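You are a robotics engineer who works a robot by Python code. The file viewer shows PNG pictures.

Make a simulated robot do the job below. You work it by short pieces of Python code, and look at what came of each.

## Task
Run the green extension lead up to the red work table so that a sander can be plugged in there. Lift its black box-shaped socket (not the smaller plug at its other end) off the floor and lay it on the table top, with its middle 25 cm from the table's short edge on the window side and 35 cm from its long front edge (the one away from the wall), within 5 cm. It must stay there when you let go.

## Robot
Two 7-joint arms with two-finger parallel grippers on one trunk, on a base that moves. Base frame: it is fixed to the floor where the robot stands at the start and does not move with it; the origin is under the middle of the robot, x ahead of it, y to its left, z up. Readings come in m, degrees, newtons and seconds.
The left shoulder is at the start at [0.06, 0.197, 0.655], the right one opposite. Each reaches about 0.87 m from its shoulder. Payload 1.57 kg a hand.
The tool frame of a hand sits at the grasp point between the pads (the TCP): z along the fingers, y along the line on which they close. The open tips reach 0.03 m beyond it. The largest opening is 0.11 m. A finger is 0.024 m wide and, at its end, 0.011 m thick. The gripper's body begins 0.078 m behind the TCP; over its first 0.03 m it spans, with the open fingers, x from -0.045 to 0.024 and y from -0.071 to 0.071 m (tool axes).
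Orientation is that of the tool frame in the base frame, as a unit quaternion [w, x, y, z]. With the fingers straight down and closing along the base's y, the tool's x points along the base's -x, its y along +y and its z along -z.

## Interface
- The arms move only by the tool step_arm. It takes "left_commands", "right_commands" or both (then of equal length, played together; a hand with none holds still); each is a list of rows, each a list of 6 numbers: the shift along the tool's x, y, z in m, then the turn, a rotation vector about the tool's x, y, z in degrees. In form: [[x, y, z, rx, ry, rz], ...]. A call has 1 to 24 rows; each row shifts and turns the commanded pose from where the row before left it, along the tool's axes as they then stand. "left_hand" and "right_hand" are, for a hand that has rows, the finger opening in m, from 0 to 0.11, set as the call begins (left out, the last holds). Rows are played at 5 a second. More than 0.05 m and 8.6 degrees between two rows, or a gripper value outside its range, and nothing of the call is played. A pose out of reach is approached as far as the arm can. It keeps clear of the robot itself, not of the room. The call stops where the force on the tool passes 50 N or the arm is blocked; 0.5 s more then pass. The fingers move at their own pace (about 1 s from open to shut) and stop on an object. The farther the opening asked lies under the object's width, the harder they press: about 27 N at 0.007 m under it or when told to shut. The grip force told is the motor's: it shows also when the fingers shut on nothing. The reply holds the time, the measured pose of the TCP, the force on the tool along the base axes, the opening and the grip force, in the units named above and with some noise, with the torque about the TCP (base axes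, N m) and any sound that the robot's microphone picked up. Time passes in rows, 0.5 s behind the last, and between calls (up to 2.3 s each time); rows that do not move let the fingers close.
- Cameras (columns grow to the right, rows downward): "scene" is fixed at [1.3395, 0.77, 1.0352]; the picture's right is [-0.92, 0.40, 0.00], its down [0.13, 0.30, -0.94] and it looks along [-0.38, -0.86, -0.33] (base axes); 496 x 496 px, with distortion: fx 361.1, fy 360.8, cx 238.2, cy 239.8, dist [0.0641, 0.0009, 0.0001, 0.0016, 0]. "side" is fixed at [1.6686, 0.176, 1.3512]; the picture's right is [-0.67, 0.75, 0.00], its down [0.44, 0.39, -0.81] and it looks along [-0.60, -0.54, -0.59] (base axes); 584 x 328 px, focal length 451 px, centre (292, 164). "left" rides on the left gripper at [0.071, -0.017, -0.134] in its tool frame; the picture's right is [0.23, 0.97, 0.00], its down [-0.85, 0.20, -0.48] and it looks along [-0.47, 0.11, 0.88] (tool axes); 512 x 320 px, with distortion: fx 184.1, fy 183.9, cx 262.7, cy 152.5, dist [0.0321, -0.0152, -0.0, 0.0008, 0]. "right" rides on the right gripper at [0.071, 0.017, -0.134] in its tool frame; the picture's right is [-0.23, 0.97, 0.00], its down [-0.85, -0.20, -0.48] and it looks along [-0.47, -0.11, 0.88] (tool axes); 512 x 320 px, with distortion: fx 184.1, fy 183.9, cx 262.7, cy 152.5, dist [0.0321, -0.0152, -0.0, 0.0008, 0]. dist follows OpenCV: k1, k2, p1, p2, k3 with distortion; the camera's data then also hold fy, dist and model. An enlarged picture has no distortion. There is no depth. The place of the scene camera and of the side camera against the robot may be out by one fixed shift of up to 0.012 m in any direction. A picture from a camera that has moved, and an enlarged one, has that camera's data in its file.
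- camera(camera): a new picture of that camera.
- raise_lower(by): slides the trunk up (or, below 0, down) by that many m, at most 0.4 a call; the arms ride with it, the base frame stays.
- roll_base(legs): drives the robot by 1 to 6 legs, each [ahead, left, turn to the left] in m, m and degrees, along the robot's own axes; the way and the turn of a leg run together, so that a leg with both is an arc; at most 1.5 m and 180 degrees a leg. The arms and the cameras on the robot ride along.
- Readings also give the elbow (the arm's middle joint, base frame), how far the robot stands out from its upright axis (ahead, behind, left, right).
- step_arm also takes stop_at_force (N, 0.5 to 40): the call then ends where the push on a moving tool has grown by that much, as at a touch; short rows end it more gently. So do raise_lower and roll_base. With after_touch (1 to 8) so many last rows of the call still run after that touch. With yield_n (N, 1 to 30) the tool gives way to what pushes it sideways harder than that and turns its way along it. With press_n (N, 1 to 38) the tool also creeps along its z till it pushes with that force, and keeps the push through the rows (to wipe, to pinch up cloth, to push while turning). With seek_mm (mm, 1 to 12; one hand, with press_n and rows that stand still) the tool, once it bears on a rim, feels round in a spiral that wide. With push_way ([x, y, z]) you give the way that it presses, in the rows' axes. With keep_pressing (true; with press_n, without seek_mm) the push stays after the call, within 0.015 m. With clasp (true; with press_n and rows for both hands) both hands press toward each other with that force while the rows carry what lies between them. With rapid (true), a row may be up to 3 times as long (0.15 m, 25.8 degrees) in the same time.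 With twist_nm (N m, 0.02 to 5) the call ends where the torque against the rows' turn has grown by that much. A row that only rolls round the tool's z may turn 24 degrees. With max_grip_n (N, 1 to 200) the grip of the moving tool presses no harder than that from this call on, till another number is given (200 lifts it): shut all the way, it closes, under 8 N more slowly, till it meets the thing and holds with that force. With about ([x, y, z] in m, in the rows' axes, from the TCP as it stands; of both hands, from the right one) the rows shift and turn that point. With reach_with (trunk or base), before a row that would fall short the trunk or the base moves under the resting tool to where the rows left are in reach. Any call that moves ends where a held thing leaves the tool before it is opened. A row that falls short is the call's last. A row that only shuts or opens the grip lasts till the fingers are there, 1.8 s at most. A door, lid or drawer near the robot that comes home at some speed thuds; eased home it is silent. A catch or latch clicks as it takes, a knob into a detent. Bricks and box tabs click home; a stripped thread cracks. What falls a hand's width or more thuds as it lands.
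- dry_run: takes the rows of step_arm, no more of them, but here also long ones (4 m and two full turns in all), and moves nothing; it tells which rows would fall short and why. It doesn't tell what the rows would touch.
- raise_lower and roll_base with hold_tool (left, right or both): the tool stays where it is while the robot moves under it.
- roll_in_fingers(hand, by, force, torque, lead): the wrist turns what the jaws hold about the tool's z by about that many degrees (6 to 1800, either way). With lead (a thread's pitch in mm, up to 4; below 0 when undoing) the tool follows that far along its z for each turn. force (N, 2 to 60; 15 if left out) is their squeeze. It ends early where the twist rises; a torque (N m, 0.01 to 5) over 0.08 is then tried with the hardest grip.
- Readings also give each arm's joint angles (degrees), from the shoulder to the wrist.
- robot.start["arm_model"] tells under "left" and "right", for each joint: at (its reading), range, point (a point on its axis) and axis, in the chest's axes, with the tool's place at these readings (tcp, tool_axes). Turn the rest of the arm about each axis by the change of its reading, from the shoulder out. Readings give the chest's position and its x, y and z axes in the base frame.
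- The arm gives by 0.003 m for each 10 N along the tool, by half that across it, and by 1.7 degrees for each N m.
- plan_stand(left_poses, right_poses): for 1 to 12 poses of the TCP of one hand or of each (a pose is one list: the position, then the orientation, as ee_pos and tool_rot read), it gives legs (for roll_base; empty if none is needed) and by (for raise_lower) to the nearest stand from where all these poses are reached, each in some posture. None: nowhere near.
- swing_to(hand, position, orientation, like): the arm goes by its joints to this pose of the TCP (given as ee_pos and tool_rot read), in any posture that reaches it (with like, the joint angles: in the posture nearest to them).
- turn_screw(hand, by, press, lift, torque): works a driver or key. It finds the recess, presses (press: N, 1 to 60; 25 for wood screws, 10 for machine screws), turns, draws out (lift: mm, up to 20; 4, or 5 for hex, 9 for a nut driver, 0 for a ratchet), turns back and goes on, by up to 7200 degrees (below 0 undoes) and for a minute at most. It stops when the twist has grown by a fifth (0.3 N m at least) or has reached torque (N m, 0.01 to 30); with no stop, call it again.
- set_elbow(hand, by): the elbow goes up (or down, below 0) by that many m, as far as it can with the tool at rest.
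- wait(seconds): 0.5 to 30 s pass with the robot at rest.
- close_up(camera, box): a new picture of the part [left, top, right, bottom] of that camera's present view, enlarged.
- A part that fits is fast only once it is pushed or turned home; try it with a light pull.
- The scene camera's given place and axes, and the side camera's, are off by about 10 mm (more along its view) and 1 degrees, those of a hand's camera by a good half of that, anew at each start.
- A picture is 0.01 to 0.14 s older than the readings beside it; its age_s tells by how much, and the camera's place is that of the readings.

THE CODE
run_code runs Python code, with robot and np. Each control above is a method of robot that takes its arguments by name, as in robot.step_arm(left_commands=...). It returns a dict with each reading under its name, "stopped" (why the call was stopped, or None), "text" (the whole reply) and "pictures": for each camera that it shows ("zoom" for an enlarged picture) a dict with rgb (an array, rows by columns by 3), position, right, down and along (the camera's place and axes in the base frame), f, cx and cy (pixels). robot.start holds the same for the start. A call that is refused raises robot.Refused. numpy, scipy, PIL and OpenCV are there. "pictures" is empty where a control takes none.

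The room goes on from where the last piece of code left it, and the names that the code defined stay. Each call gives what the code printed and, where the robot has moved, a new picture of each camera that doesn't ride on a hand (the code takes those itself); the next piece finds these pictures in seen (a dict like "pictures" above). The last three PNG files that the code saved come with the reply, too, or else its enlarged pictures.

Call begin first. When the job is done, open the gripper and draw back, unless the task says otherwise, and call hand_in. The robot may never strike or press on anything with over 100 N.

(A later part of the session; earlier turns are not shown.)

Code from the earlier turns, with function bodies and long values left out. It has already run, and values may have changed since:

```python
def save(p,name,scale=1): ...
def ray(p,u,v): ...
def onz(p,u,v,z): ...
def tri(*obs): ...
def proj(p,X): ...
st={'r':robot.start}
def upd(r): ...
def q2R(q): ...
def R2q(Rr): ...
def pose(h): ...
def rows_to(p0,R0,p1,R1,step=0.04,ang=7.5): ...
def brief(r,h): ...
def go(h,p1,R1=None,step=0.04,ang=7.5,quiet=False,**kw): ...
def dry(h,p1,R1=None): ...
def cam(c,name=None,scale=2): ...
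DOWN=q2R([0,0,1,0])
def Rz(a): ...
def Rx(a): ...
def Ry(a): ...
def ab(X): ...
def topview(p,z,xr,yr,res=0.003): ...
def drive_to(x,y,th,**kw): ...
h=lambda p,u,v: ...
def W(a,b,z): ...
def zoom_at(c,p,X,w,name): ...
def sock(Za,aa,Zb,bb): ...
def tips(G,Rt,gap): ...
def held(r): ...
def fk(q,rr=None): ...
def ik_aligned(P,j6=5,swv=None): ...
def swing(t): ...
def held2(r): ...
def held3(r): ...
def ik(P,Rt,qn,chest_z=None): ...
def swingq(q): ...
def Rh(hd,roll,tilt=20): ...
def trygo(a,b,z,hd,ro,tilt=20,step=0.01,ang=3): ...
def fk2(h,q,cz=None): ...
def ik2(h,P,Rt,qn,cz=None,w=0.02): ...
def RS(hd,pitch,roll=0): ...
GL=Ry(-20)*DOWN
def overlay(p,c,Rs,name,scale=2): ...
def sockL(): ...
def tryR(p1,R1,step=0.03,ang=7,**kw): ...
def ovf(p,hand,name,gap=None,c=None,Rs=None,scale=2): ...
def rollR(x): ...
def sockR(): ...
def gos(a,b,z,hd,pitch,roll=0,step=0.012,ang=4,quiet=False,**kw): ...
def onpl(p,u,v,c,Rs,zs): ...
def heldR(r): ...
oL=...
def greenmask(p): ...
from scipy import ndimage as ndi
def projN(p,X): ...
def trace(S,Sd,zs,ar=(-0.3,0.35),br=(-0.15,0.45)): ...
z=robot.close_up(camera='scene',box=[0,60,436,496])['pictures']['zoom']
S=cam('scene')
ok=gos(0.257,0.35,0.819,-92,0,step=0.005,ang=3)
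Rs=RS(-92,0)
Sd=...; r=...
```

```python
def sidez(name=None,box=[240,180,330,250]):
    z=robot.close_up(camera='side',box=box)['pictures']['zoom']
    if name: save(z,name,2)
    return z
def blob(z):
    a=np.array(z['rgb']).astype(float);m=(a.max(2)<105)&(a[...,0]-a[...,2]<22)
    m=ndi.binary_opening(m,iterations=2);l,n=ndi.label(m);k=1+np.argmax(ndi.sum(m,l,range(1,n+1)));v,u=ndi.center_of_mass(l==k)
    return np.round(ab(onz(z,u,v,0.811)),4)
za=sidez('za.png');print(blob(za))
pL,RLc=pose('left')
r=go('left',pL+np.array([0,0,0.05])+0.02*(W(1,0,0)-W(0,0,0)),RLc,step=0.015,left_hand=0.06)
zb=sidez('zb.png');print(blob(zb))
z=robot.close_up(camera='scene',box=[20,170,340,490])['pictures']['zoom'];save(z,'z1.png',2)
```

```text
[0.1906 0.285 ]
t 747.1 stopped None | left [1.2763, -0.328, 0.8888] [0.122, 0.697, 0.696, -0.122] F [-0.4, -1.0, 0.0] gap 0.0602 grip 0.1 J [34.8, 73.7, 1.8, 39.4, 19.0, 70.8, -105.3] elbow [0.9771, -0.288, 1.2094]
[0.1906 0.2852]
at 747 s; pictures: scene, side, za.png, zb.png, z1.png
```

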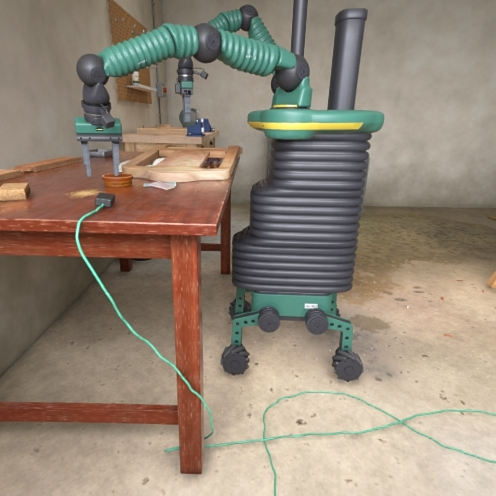

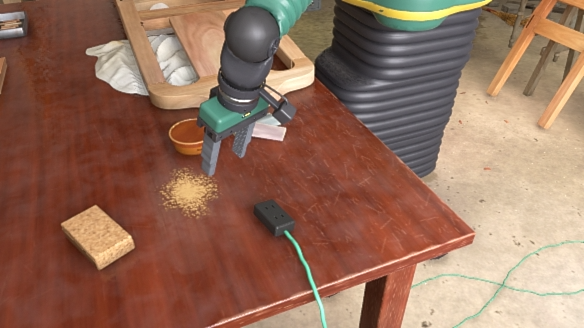

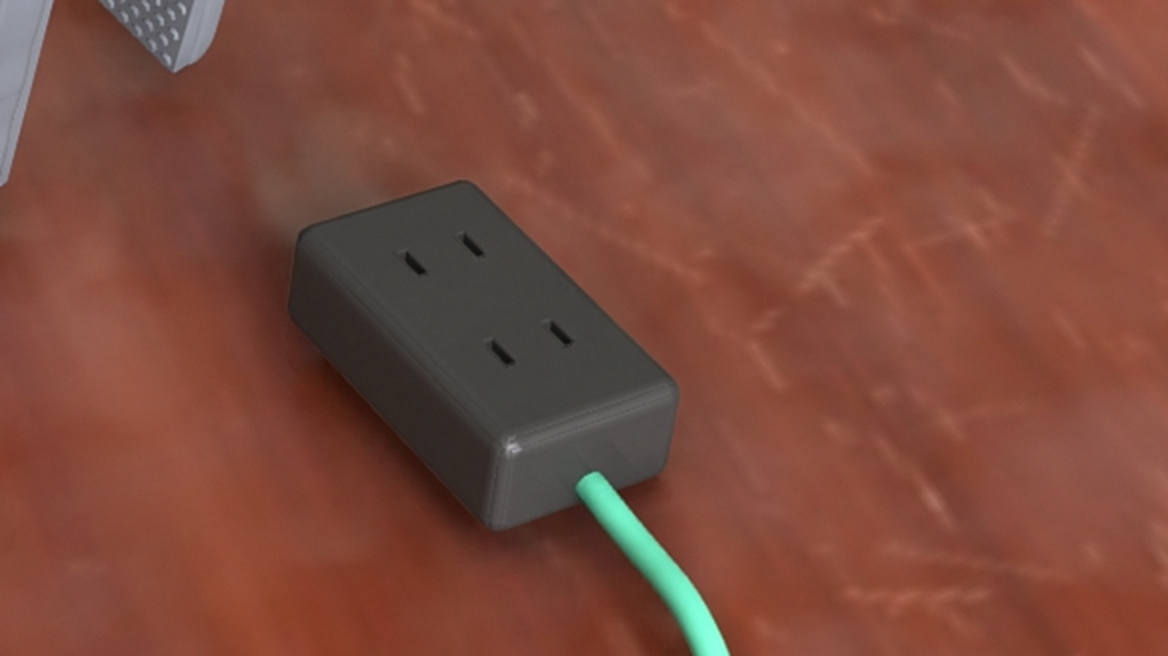

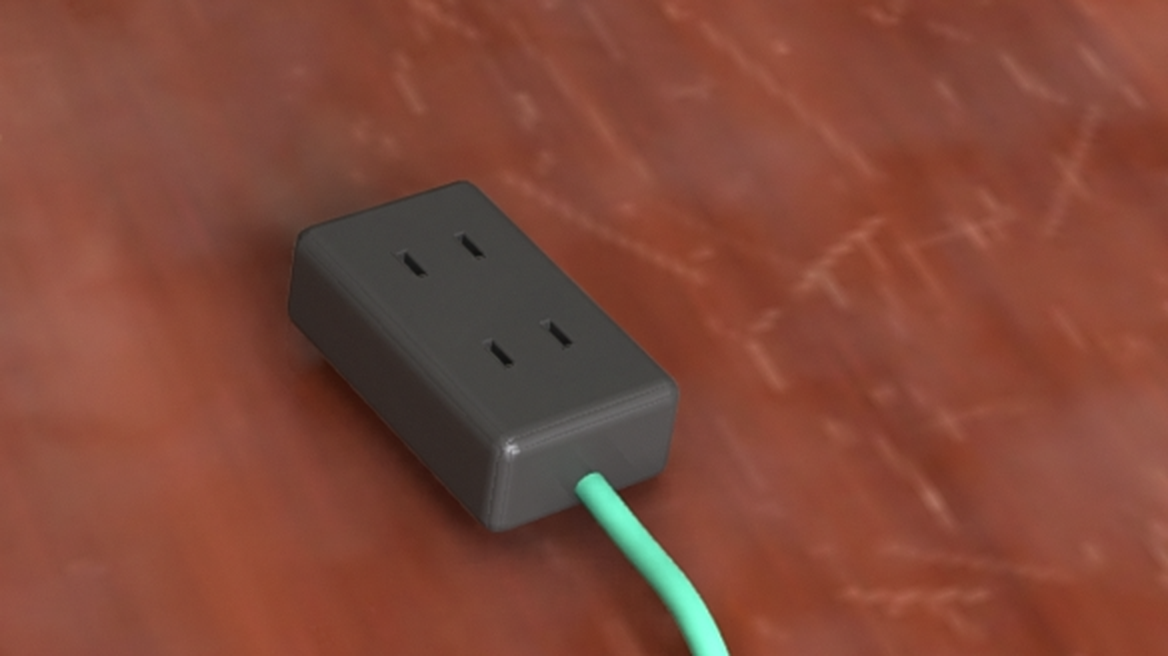

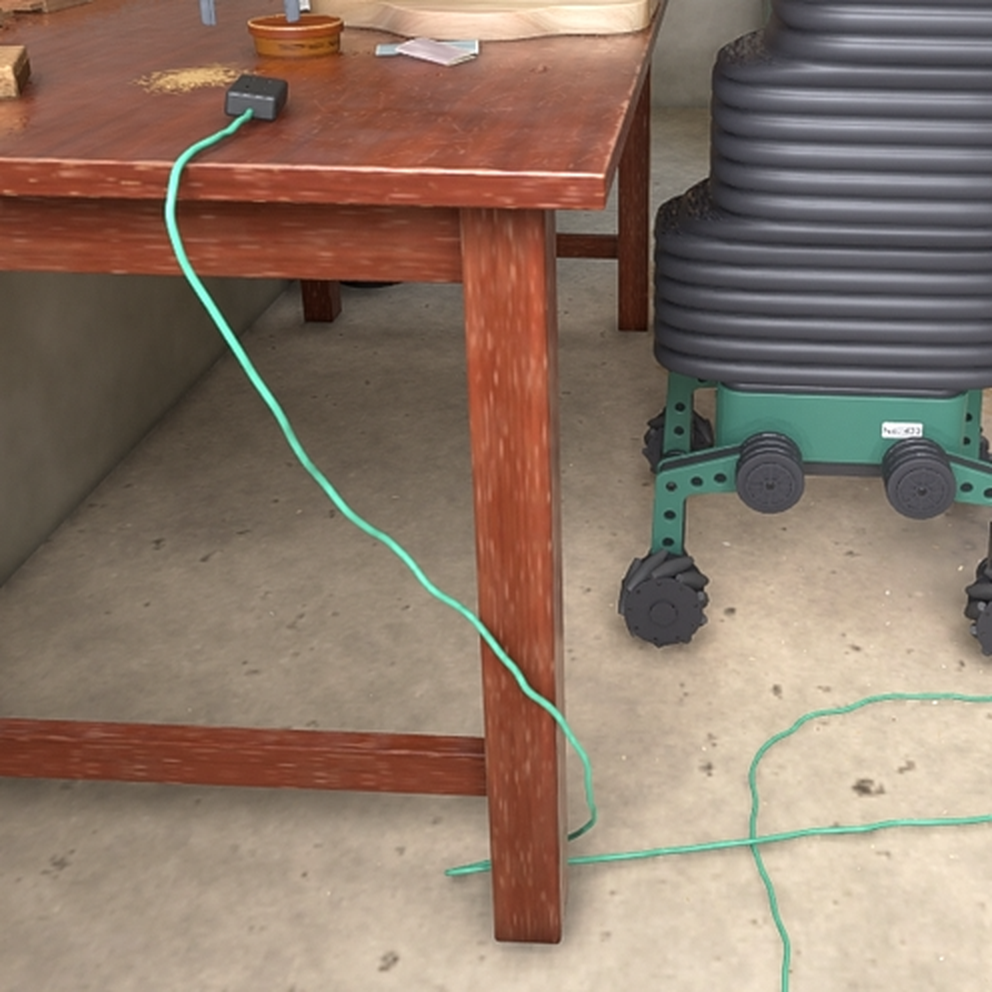

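```python
for tl in (0,8,15):
    Rt=Rh(-105,0,tl);q,e=ik2('left',W(0.165,0.30,0.834),Rt,np.array(st['r']['left_joint angles']),1.10);print(tl,np.round(q),round(e,1))
r=upd(robot.raise_lower(by=-0.04,hold_tool='left'));print(r['chest position'],r['right_ee_pos'])
ok=trygo(0.18,0.31,0.89,-103,0,6)
La=cam('left','La.png');Za=zoom_at('left',La,W(0.165,0.30,0.82),150,'Za.png')
```

```text
0 [  35.   77.   -7.   31.    7.   72. -117.] 0.0
8 [  39.   86.   -4.   13.   11.   84. -120.] 4.4
15 [  41.   86.   -1.   13.   14.   85. -122.] 12.8
[0.536, -0.4825, 1.1143] [0.8891, -0.8246, 0.9896]
t 751.1 stopped None | left [1.2836, -0.2365, 0.8886] [0.032, 0.782, 0.622, -0.038] F [0.5, 0.8, -0.1] gap 0.0602 grip 0.1 J [36.5, 81.1, -4.5, 14.6, 9.8, 86.4, -115.1] elbow [0.9803, -0.2752, 1.1317]
at 751 s; pictures: scene, side, La.png, Za.png
```

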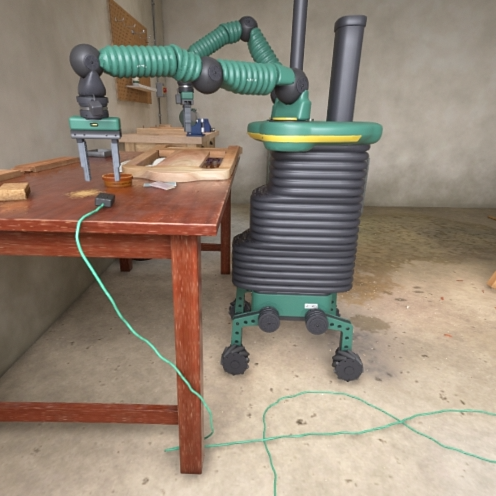

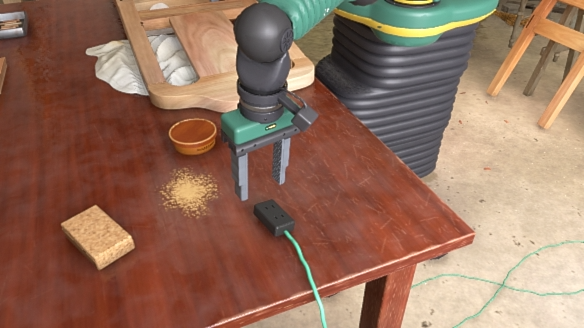

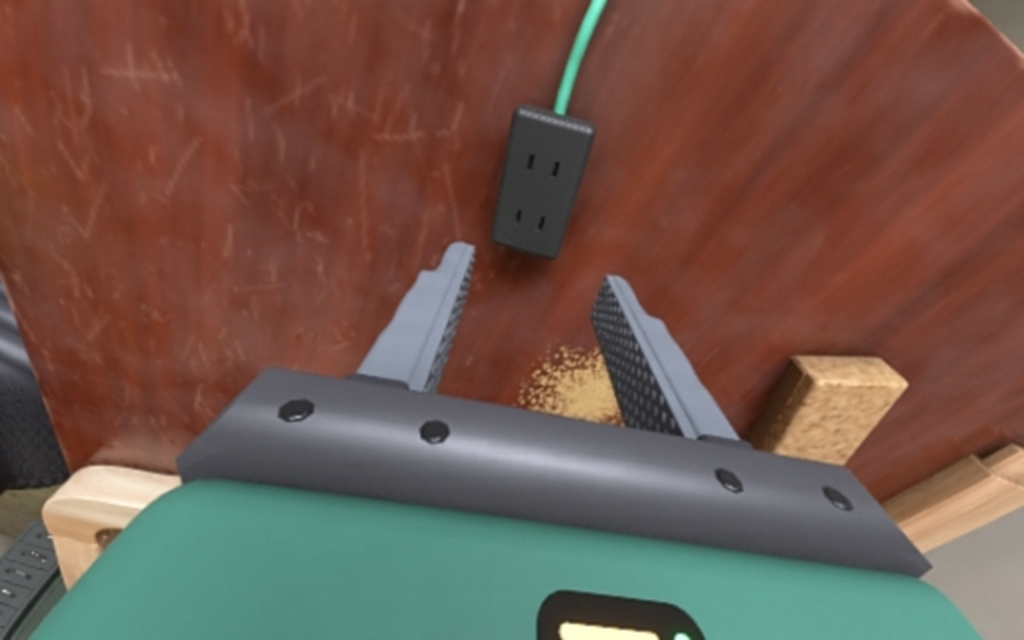

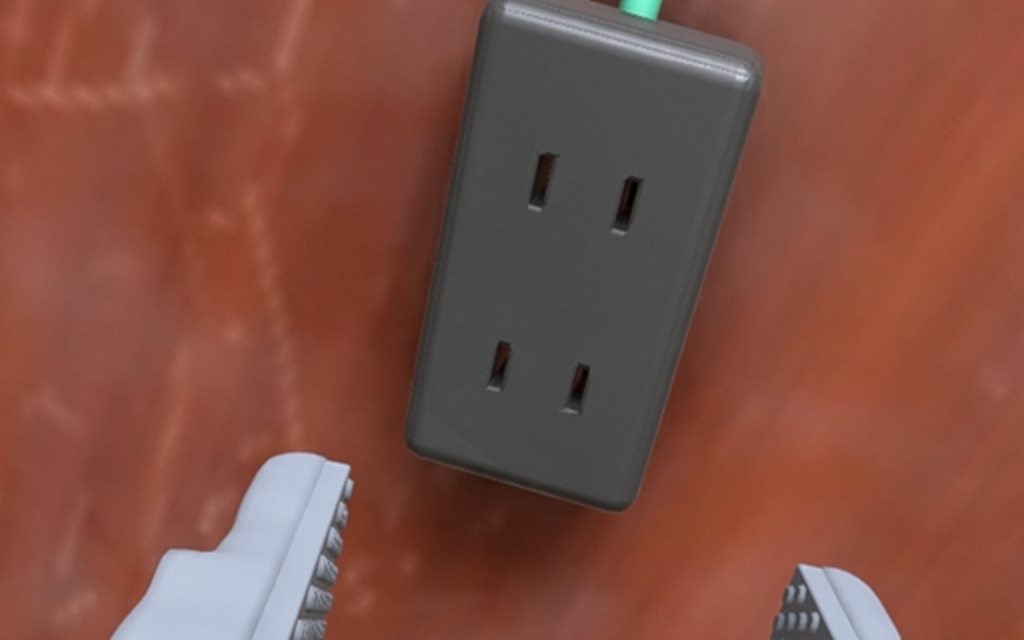

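```python
def slots(Z,px,z=0.822):
    Q=np.array([onz(Z,u/2,v/2,z) for u,v in px]);x=(Q[2]+Q[3]-Q[0]-Q[1])/2;y=(Q[1]+Q[3]-Q[0]-Q[2])/2
    hd=np.degrees(np.arctan2(x[1],x[0]));c=Q.mean(0);c[2]=0.811
    p,R_=pose('left');yy=R_.apply([0,1,0]);yy[2]=0;xx=-R_.apply([1,0,0]);xx[2]=0;xx/=np.linalg.norm(xx)
    c2=c-0.0063*yy+0.002*xx
    print('spacing',round(np.linalg.norm(x),4),round(np.linalg.norm(y),4),'hd',round(hd,1),'raw',ab(c),'corrected',ab(c2));return c2,hd
c0,hd0=slots(Za,[(543,181),(627,205),(499,366),(577,388)])
TL=3;GL=Ry(-TL)*DOWN;oL=np.array([-0.004,0,0.0232])
Rs=RS(hd0,0)
q,e=ik2('left',c0+Rs.apply(oL),Rs*GL,np.array(st['r']['left_joint angles']));print(np.round(q),e)
r=go('left',c0+Rs.apply(oL+[0,0,0.03]),Rs*GL,step=0.01,ang=3)
r=go('left',c0+Rs.apply(oL),Rs*GL,step=0.005,stop_at_force=4)
p,R_=pose('left');print(Rs.inv().apply(p-c0),((Rs*GL).inv()*R_).as_rotvec(degrees=True))
La=cam('left');Za=zoom_at('left',La,c0,150,'Za.png');zb=sidez('zb.png')
```

```text
spacing 0.0293 0.013 hd -103.2 raw [0.1561 0.3034] corrected [0.1594 0.2977]
[  38.   87.   -6.   13.    8.   81. -117.] 1.0455164924877205
t 752.3 stopped None | left [1.2816, -0.2081, 0.8635] [0.019, 0.783, 0.622, -0.023] F [0.5, -0.7, 0.4] gap 0.0602 grip 0.1 J [38.0, 82.1, -5.9, 15.9, 8.9, 83.4, -117.0] elbow [0.9798, -0.266, 1.1184]
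t 754.0 stopped None | left [1.2824, -0.2095, 0.8354] [0.016, 0.785, 0.619, -0.019] F [0.1, 0.0, -0.3] gap 0.0602 grip 0.0 J [37.9, 85.8, -5.6, 14.0, 8.3, 81.4, -117.2] elbow [0.9792, -0.2594, 1.0955]
[-0.0027  0.0009  0.0244] [-0.0777  0.1546  0.2742]
at 754 s; pictures: scene, side, Za.png, zb.png
```

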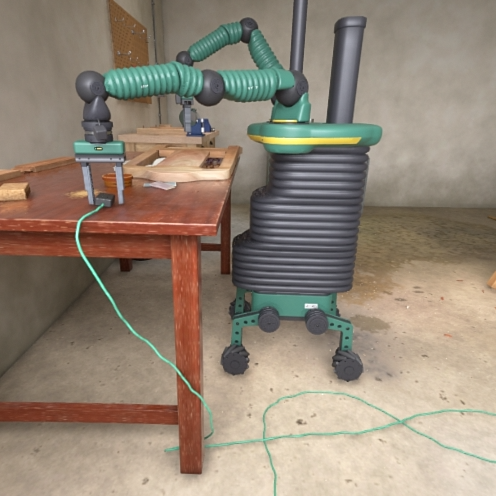

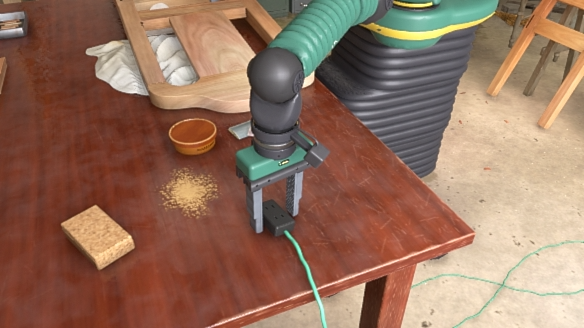

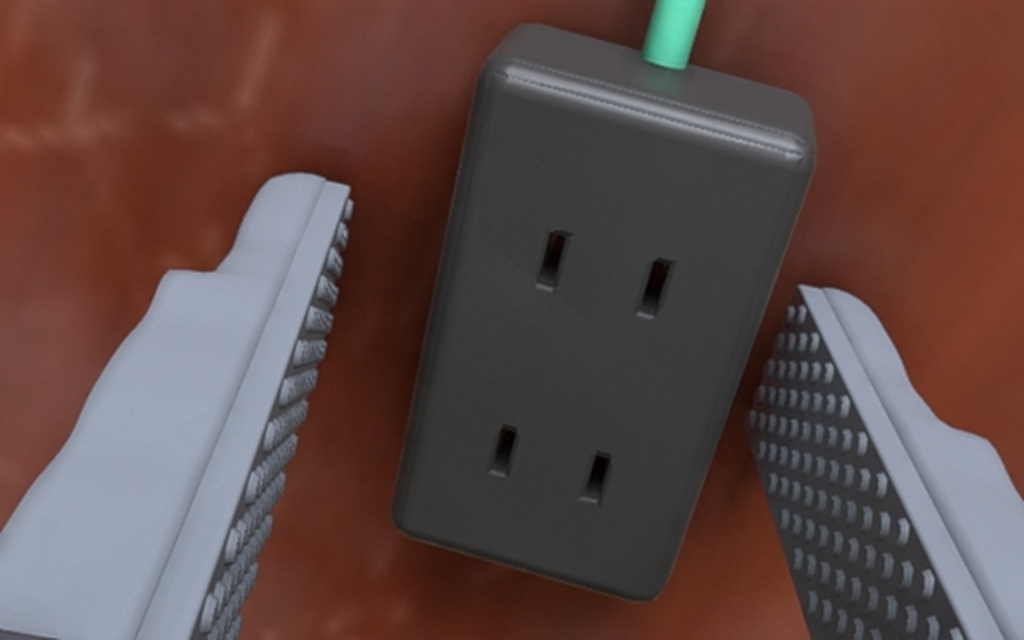

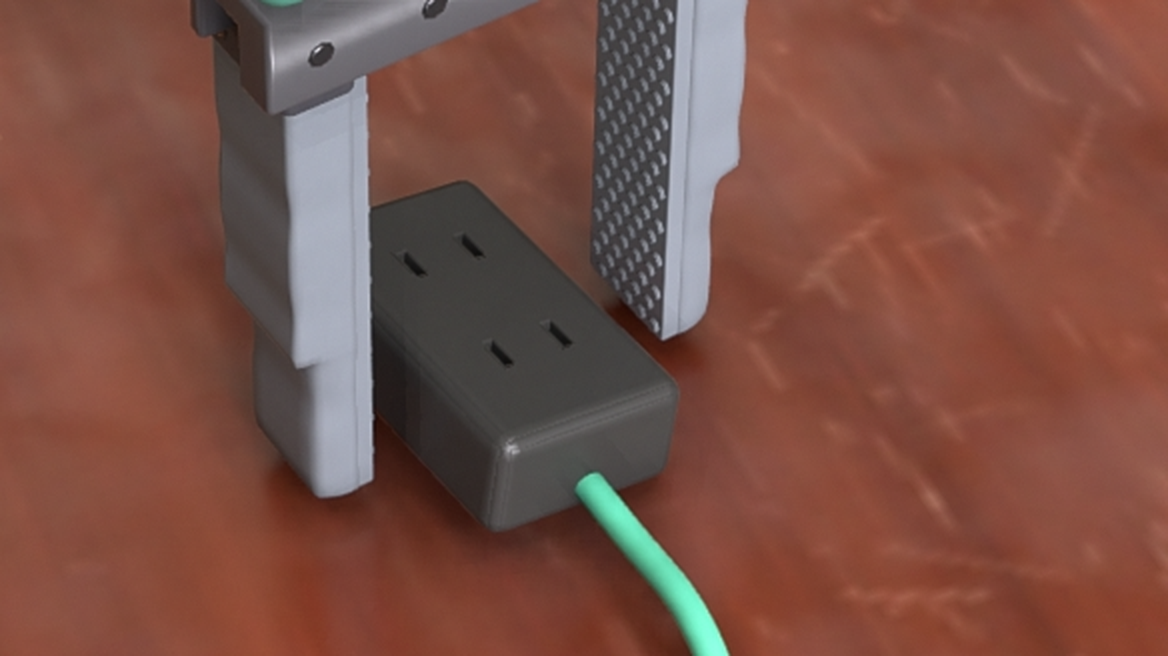

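```python
p,R_=pose('left')
r=go('left',p+[0,0,-0.0018],R_,step=0.001,stop_at_force=3)
r=upd(robot.step_arm(left_commands=[[0]*6]*6,left_hand=0.0));brief(r,'left')
p,R_=pose('left');oL=Rs.inv().apply(p-c0);print(oL);oL[1]=0
ok=held(r) and gos(0.17,0.295,0.85,-100,0,step=0.006)
ok=ok and gos(0.16,0.27,0.93,-80,10)
ok=ok and gos(0.10,0.24,1.02,-45,25)
if ok:
    r=upd(robot.raise_lower(by=0.14,stop_at_force=5));brief(r,'left');print(r['chest position'],r['right_ee_pos'],held(r))
z=robot.close_up(camera='scene',box=[0,60,436,496])['pictures']['zoom'];save(z,'z1.png',2)
La=cam('left','La.png')
```

```text
t 754.9 stopped None | left [1.2814, -0.2072, 0.8339] [0.017, 0.785, 0.619, -0.018] F [-1.4, -0.7, 0.2] gap 0.0602 grip 0.0 J [37.8, 85.2, -5.7, 15.5, 8.5, 80.5, -117.4] elbow [0.9754, -0.2641, 1.103]
t 756.4 stopped None | left [1.2813, -0.2074, 0.8338] [0.016, 0.785, 0.619, -0.019] F [-0.7, -0.6, 0.3] gap 0.0417 grip 26.9 J [37.9, 86.0, -5.7, 13.9, 8.4, 81.3, -117.2] elbow [0.9775, -0.2647, 1.0958]
[-0.0044 -0.0006  0.0228]
at 756 s; pictures: scene, side, z1.png, La.png
```

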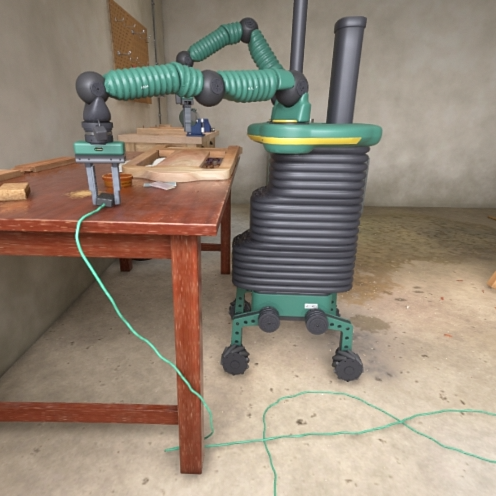

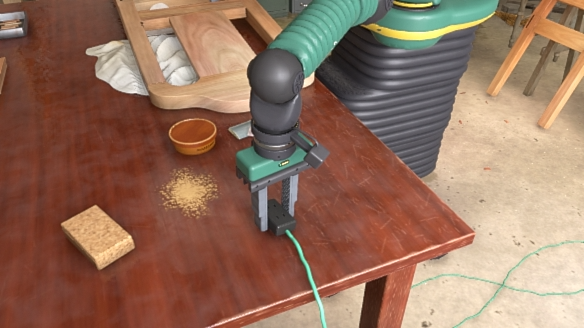

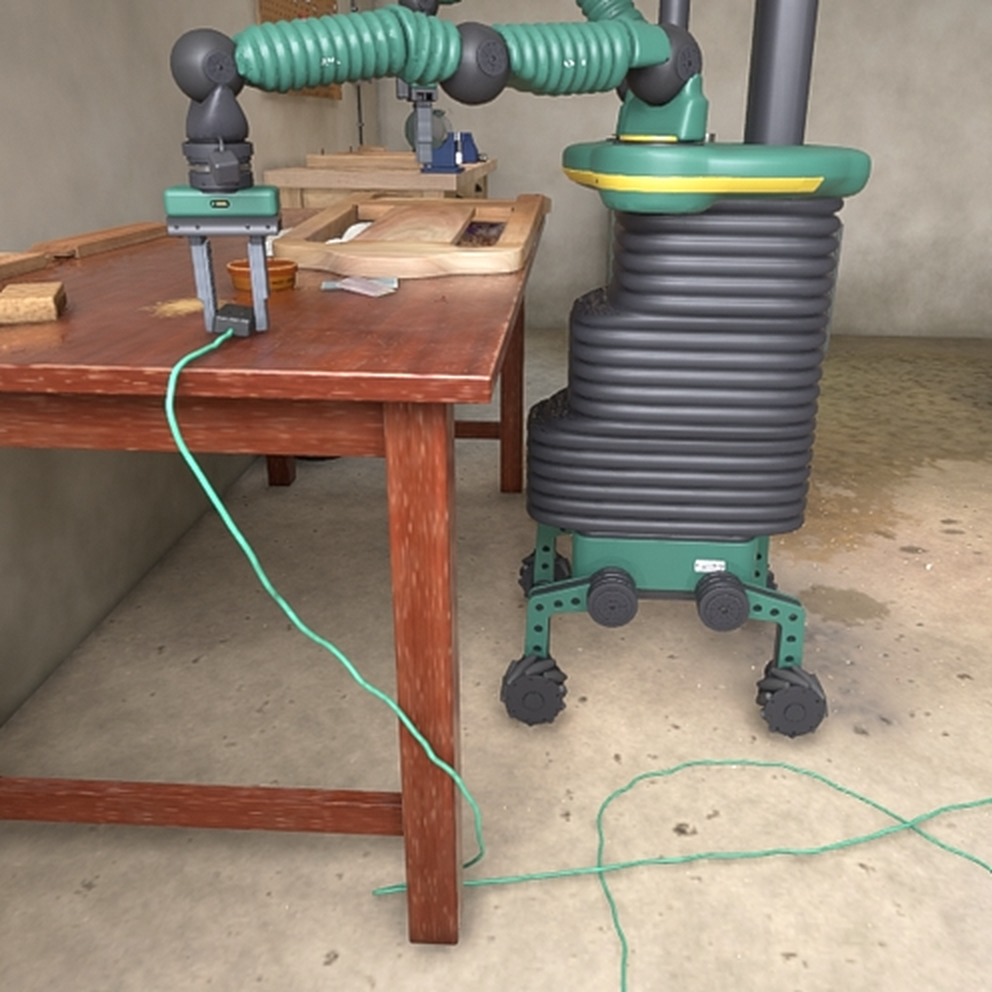

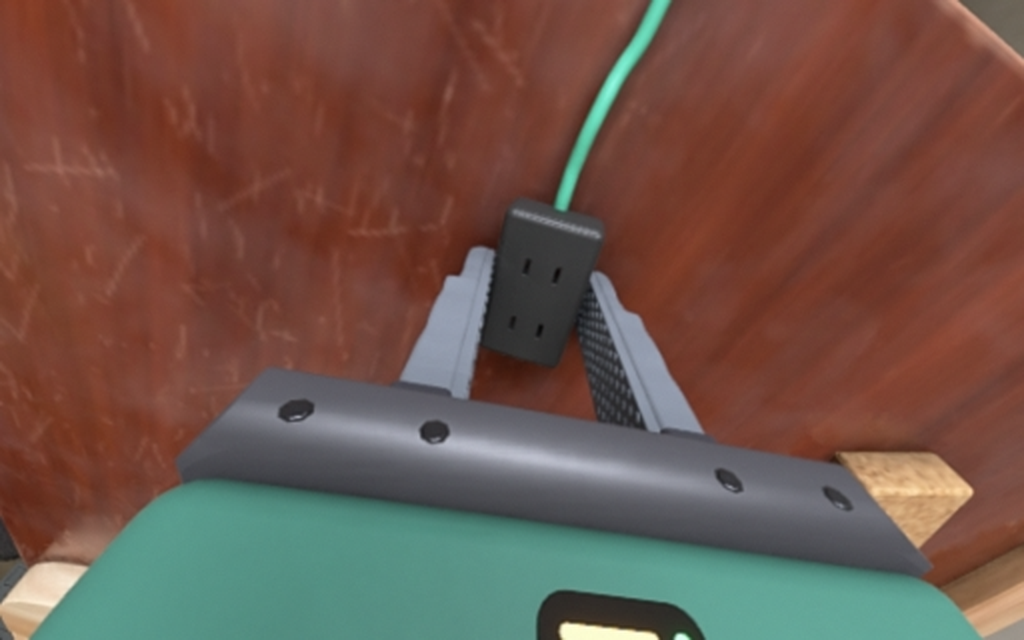

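```python
S=cam('scene');z1=zoom_at('scene',S,c0,60,'z1.png')
La=cam('left');Za=zoom_at('left',La,c0,150,'Za.png');zb=sidez('zb.png')
r=upd(robot.wait(seconds=0.5));brief(r,'left')
```

```text
t 756.9 stopped None | left [1.2813, -0.2074, 0.8338] [0.016, 0.785, 0.619, -0.019] F [-0.4, 1.2, 1.1] gap 0.0417 grip 27.2 J [37.9, 86.0, -5.7, 13.9, 8.4, 81.3, -117.2] elbow [0.9775, -0.2647, 1.0958]
at 757 s; pictures: scene, side, z1.png, Za.png, zb.png
```

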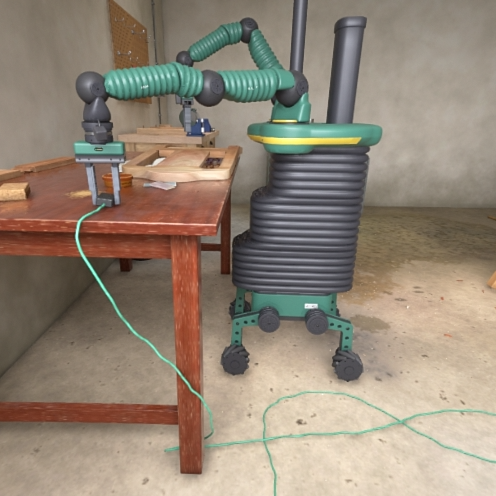

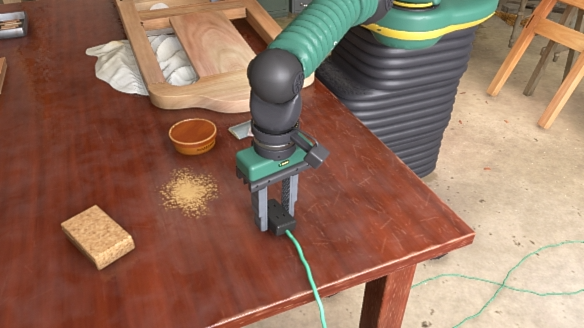

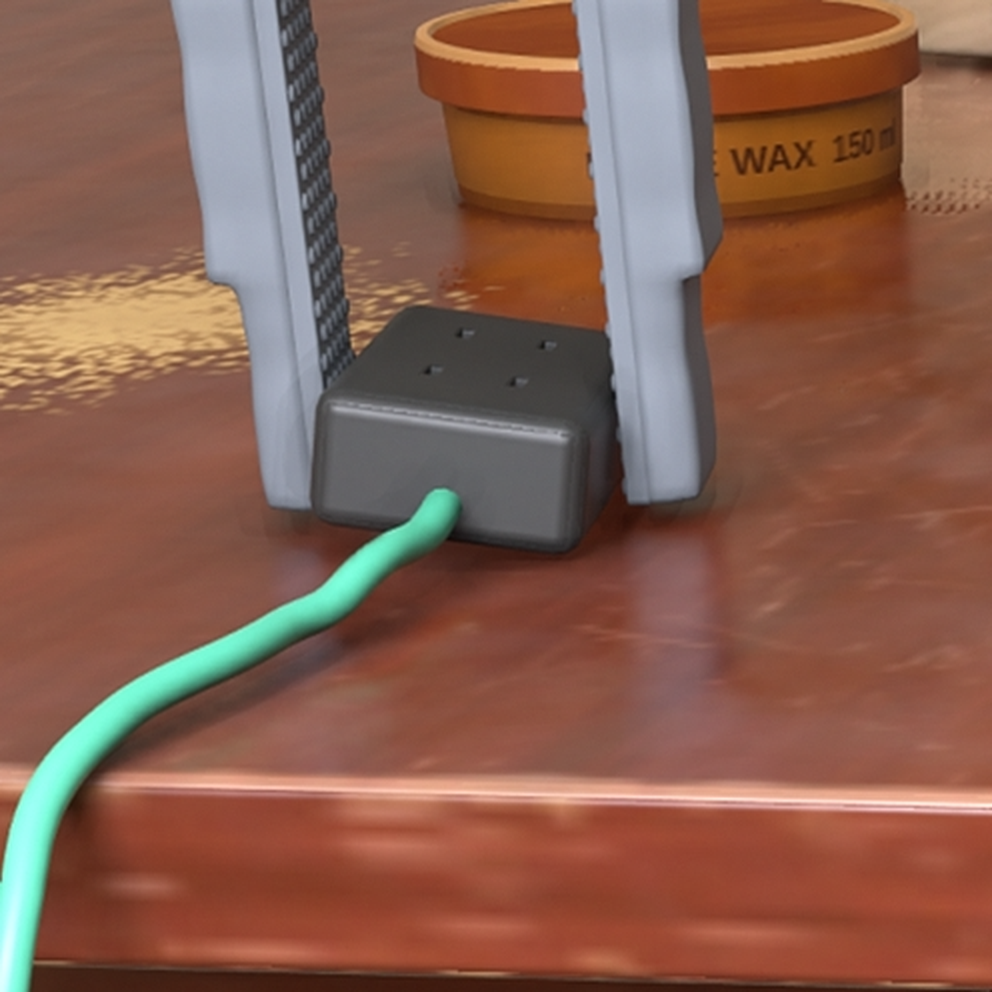

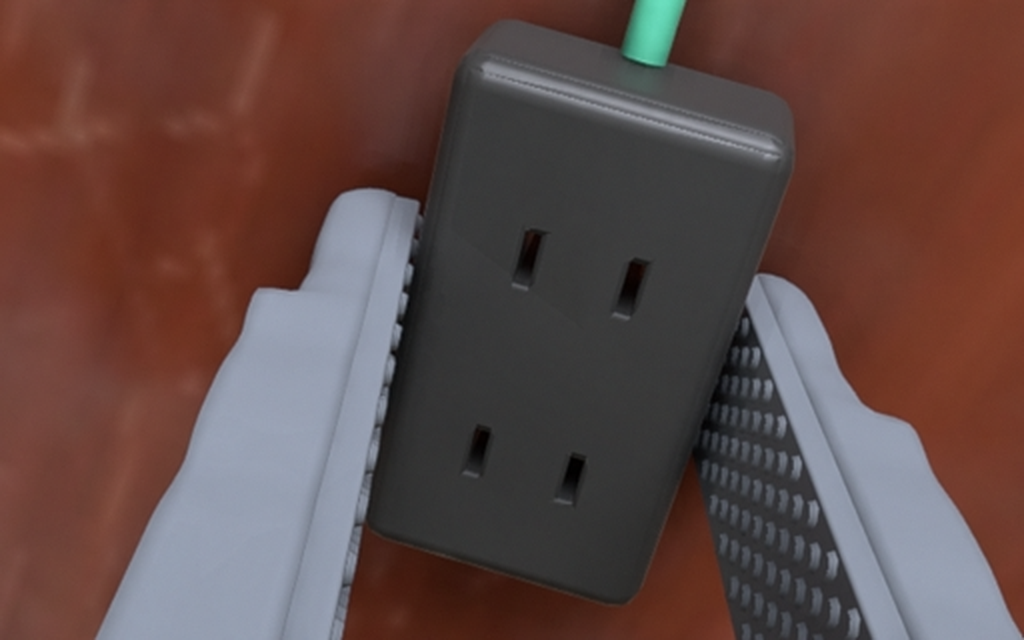

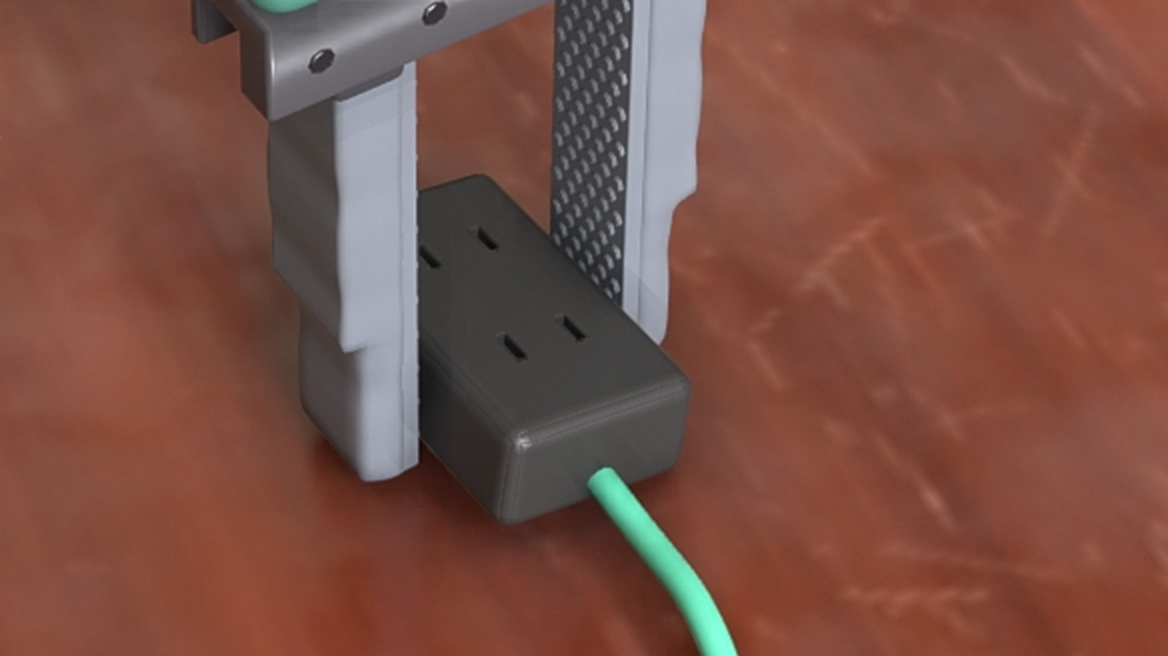

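```python
p,R_=pose('left');Rs0=R_*GL.inv();hd0=Rs0.as_euler('ZYX',degrees=True)[0]
c0=p-Rs0.apply([-0.0044,0,0.0228]);c0[2]=0.814
r=upd(robot.step_arm(left_commands=[[0]*6]*3,left_hand=0.048))
Rs=RS(hd0,0,9);oL=np.array([-0.0044,0,0.0245])
r=go('left',c0+Rs.apply(oL),Rs*GL,step=0.002,ang=2,stop_at_force=4)
S=cam('scene');z0=zoom_at('scene',S,c0,60,'z0.png')
r=upd(robot.step_arm(left_commands=[[0]*6]*6,left_hand=0.0));brief(r,'left');print(held(r))
z1=zoom_at('scene',S,c0,60,'z1.png')
La=cam('left');Za=zoom_at('left',La,c0,150,'Za.png')
```

```text
t 760.0 stopped None | left [1.279, -0.206, 0.8377] [0.075, 0.784, 0.616, 0.026] F [0.5, -0.3, 0.5] gap 0.0477 grip 0.0 J [38.8, 67.6, -3.7, 51.0, 12.3, 55.6, -124.2] elbow [0.9653, -0.2662, 1.195]
t 761.6 stopped None | left [1.2788, -0.2078, 0.8372] [0.077, 0.784, 0.616, 0.025] F [-0.1, 0.7, 0.4] gap 0.0391 grip 27.2 J [38.9, 67.4, -3.6, 51.5, 12.4, 55.2, -124.4] elbow [0.9663, -0.2629, 1.1977]
True
at 762 s; pictures: scene, side, z0.png, z1.png, Za.png
```

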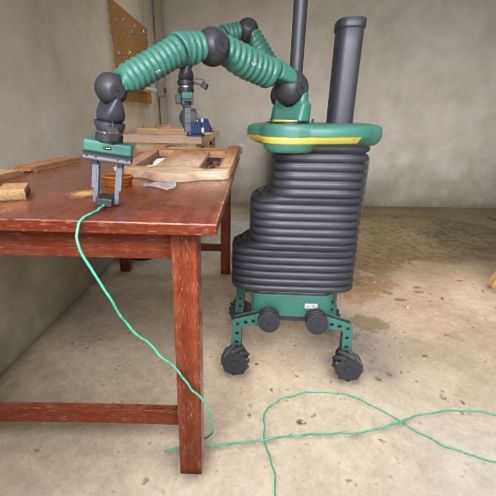

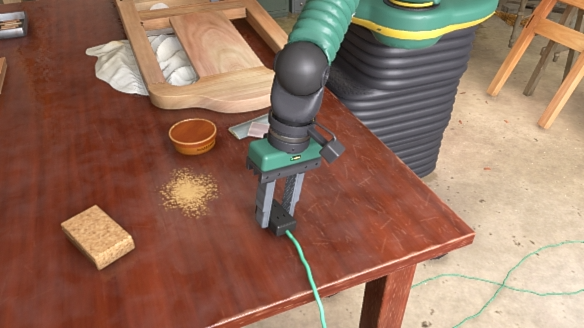

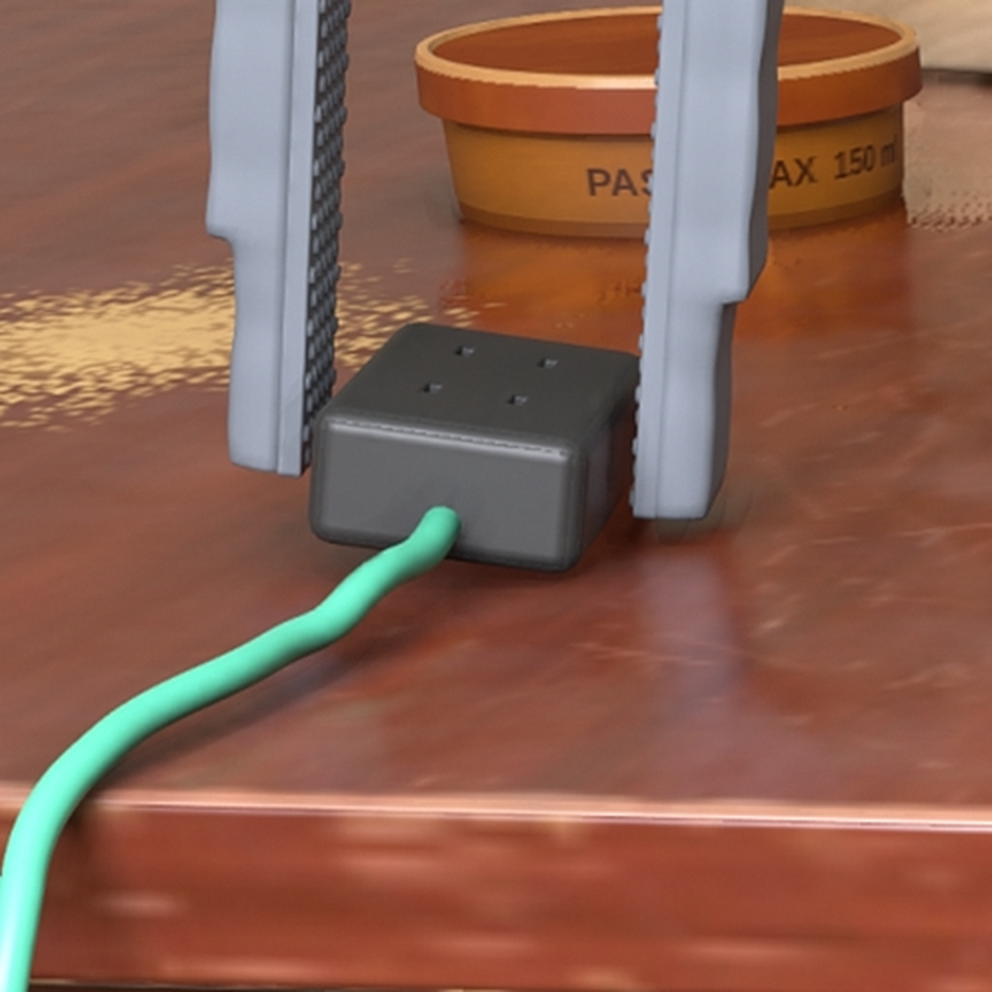

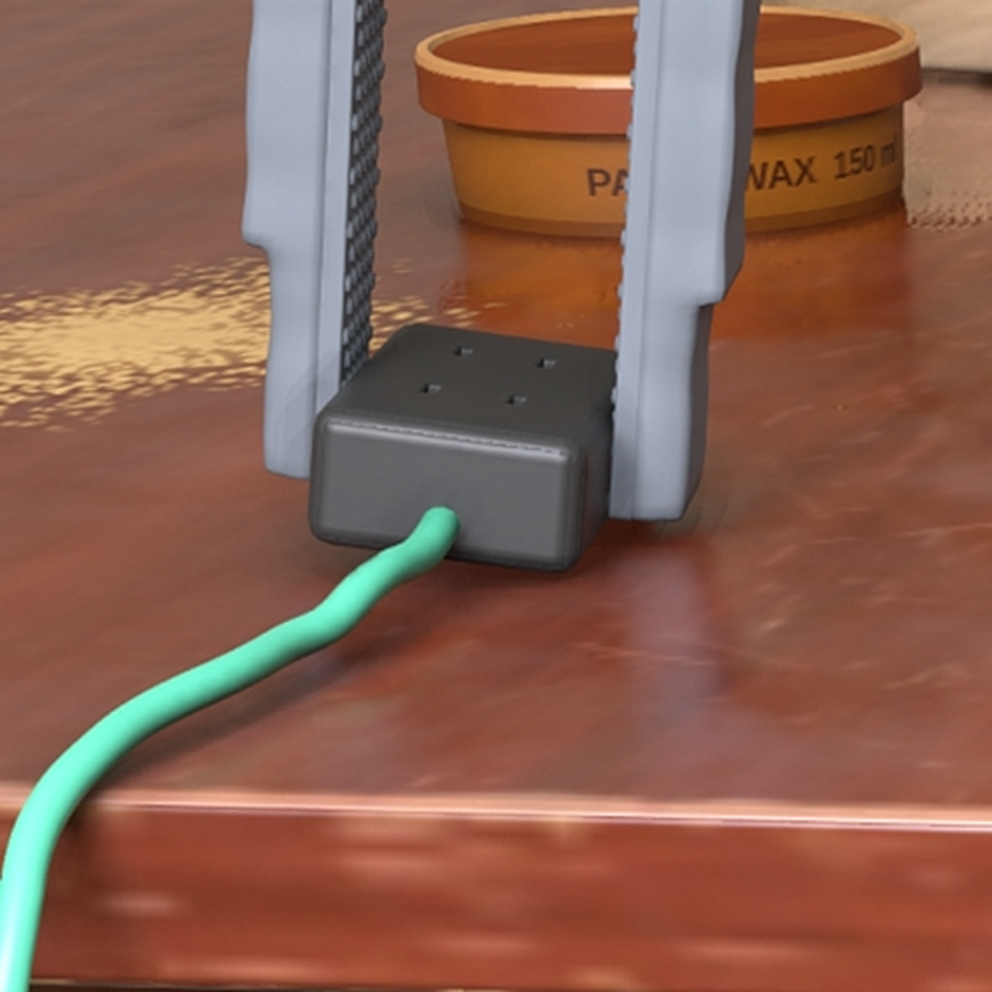

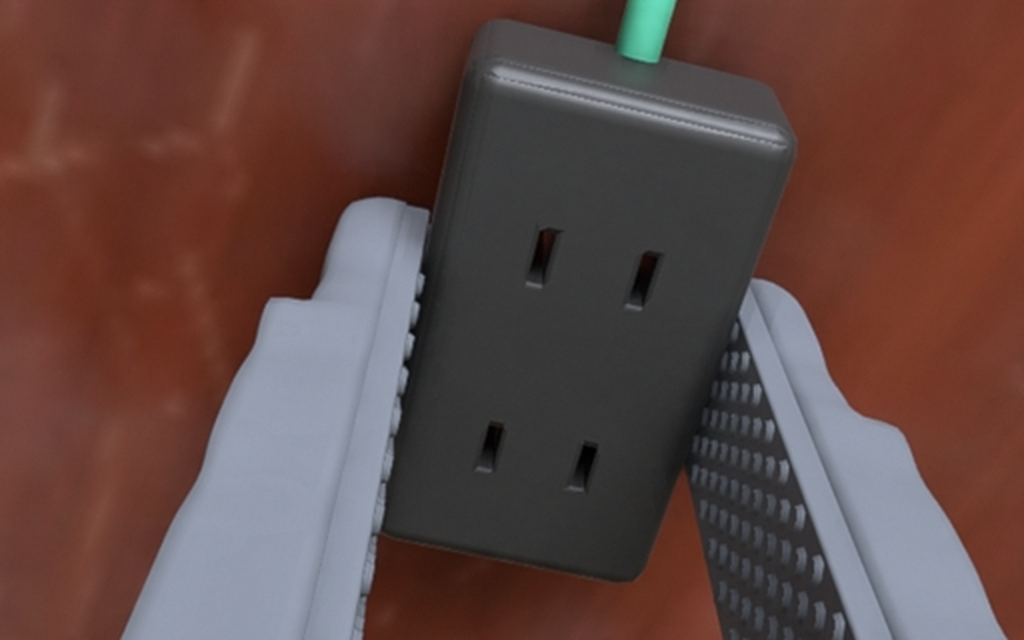

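```python
p,R_=pose('left');Rs=R_*GL.inv();oL=np.array([-0.0044,0,(Rs.inv().apply(p-c0))[2]]);print(oL)
ok=gos(0.17,0.29,0.85,-100,0,6,step=0.006)
ok=ok and gos(0.16,0.27,0.93,-80,10)
ok=ok and gos(0.10,0.24,1.02,-45,25)
if ok:
    r=upd(robot.raise_lower(by=0.18,stop_at_force=5));brief(r,'left');print(r['chest position'],r['right_ee_pos'],held(r))
z=robot.close_up(camera='scene',box=[0,60,436,496])['pictures']['zoom'];save(z,'z1.png',2)
La=cam('left','La.png')
```

```text
[-0.0044  0.      0.0233]
t 763.5 stopped None | left [1.2661, -0.2124, 0.8723] [0.056, 0.765, 0.642, 0.017] F [0.3, 0.8, -0.5] gap 0.0391 grip 27.4 J [36.9, 62.1, -5.5, 55.0, 11.4, 58.7, -118.8] elbow [0.9574, -0.2747, 1.2231]
t 765.3 stopped None | left [1.2559, -0.1924, 0.9518] [0.086, 0.639, 0.761, -0.074] F [0.1, 0.6, -2.3] gap 0.0391 grip 27.1 J [43.0, 62.9, -5.0, 39.1, 17.5, 80.8, -102.7] elbow [0.9518, -0.2441, 1.2258]
t 768.2 stopped None | left [1.2417, -0.1252, 1.0411] [0.224, 0.373, 0.896, -0.093] F [0.6, 1.1, -1.2] gap 0.0391 grip 26.6 J [55.0, 48.2, -3.6, 54.6, 31.5, 72.6, -84.8] elbow [0.8941, -0.2098, 1.2909]
t 780.2 stopped None | left [1.2421, -0.1235, 1.2193] [0.223, 0.372, 0.896, -0.093] F [0.2, 0.4, -1.2] gap 0.0391 grip 27.4 J [54.6, 48.1, -4.5, 54.5, 32.1, 73.1, -85.0] elbow [0.8933, -0.2083, 1.4693]
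[0.5367, -0.4822, 1.2881] [0.8894, -0.824, 1.1686] True
at 780 s; pictures: scene, side, z1.png, La.png
```

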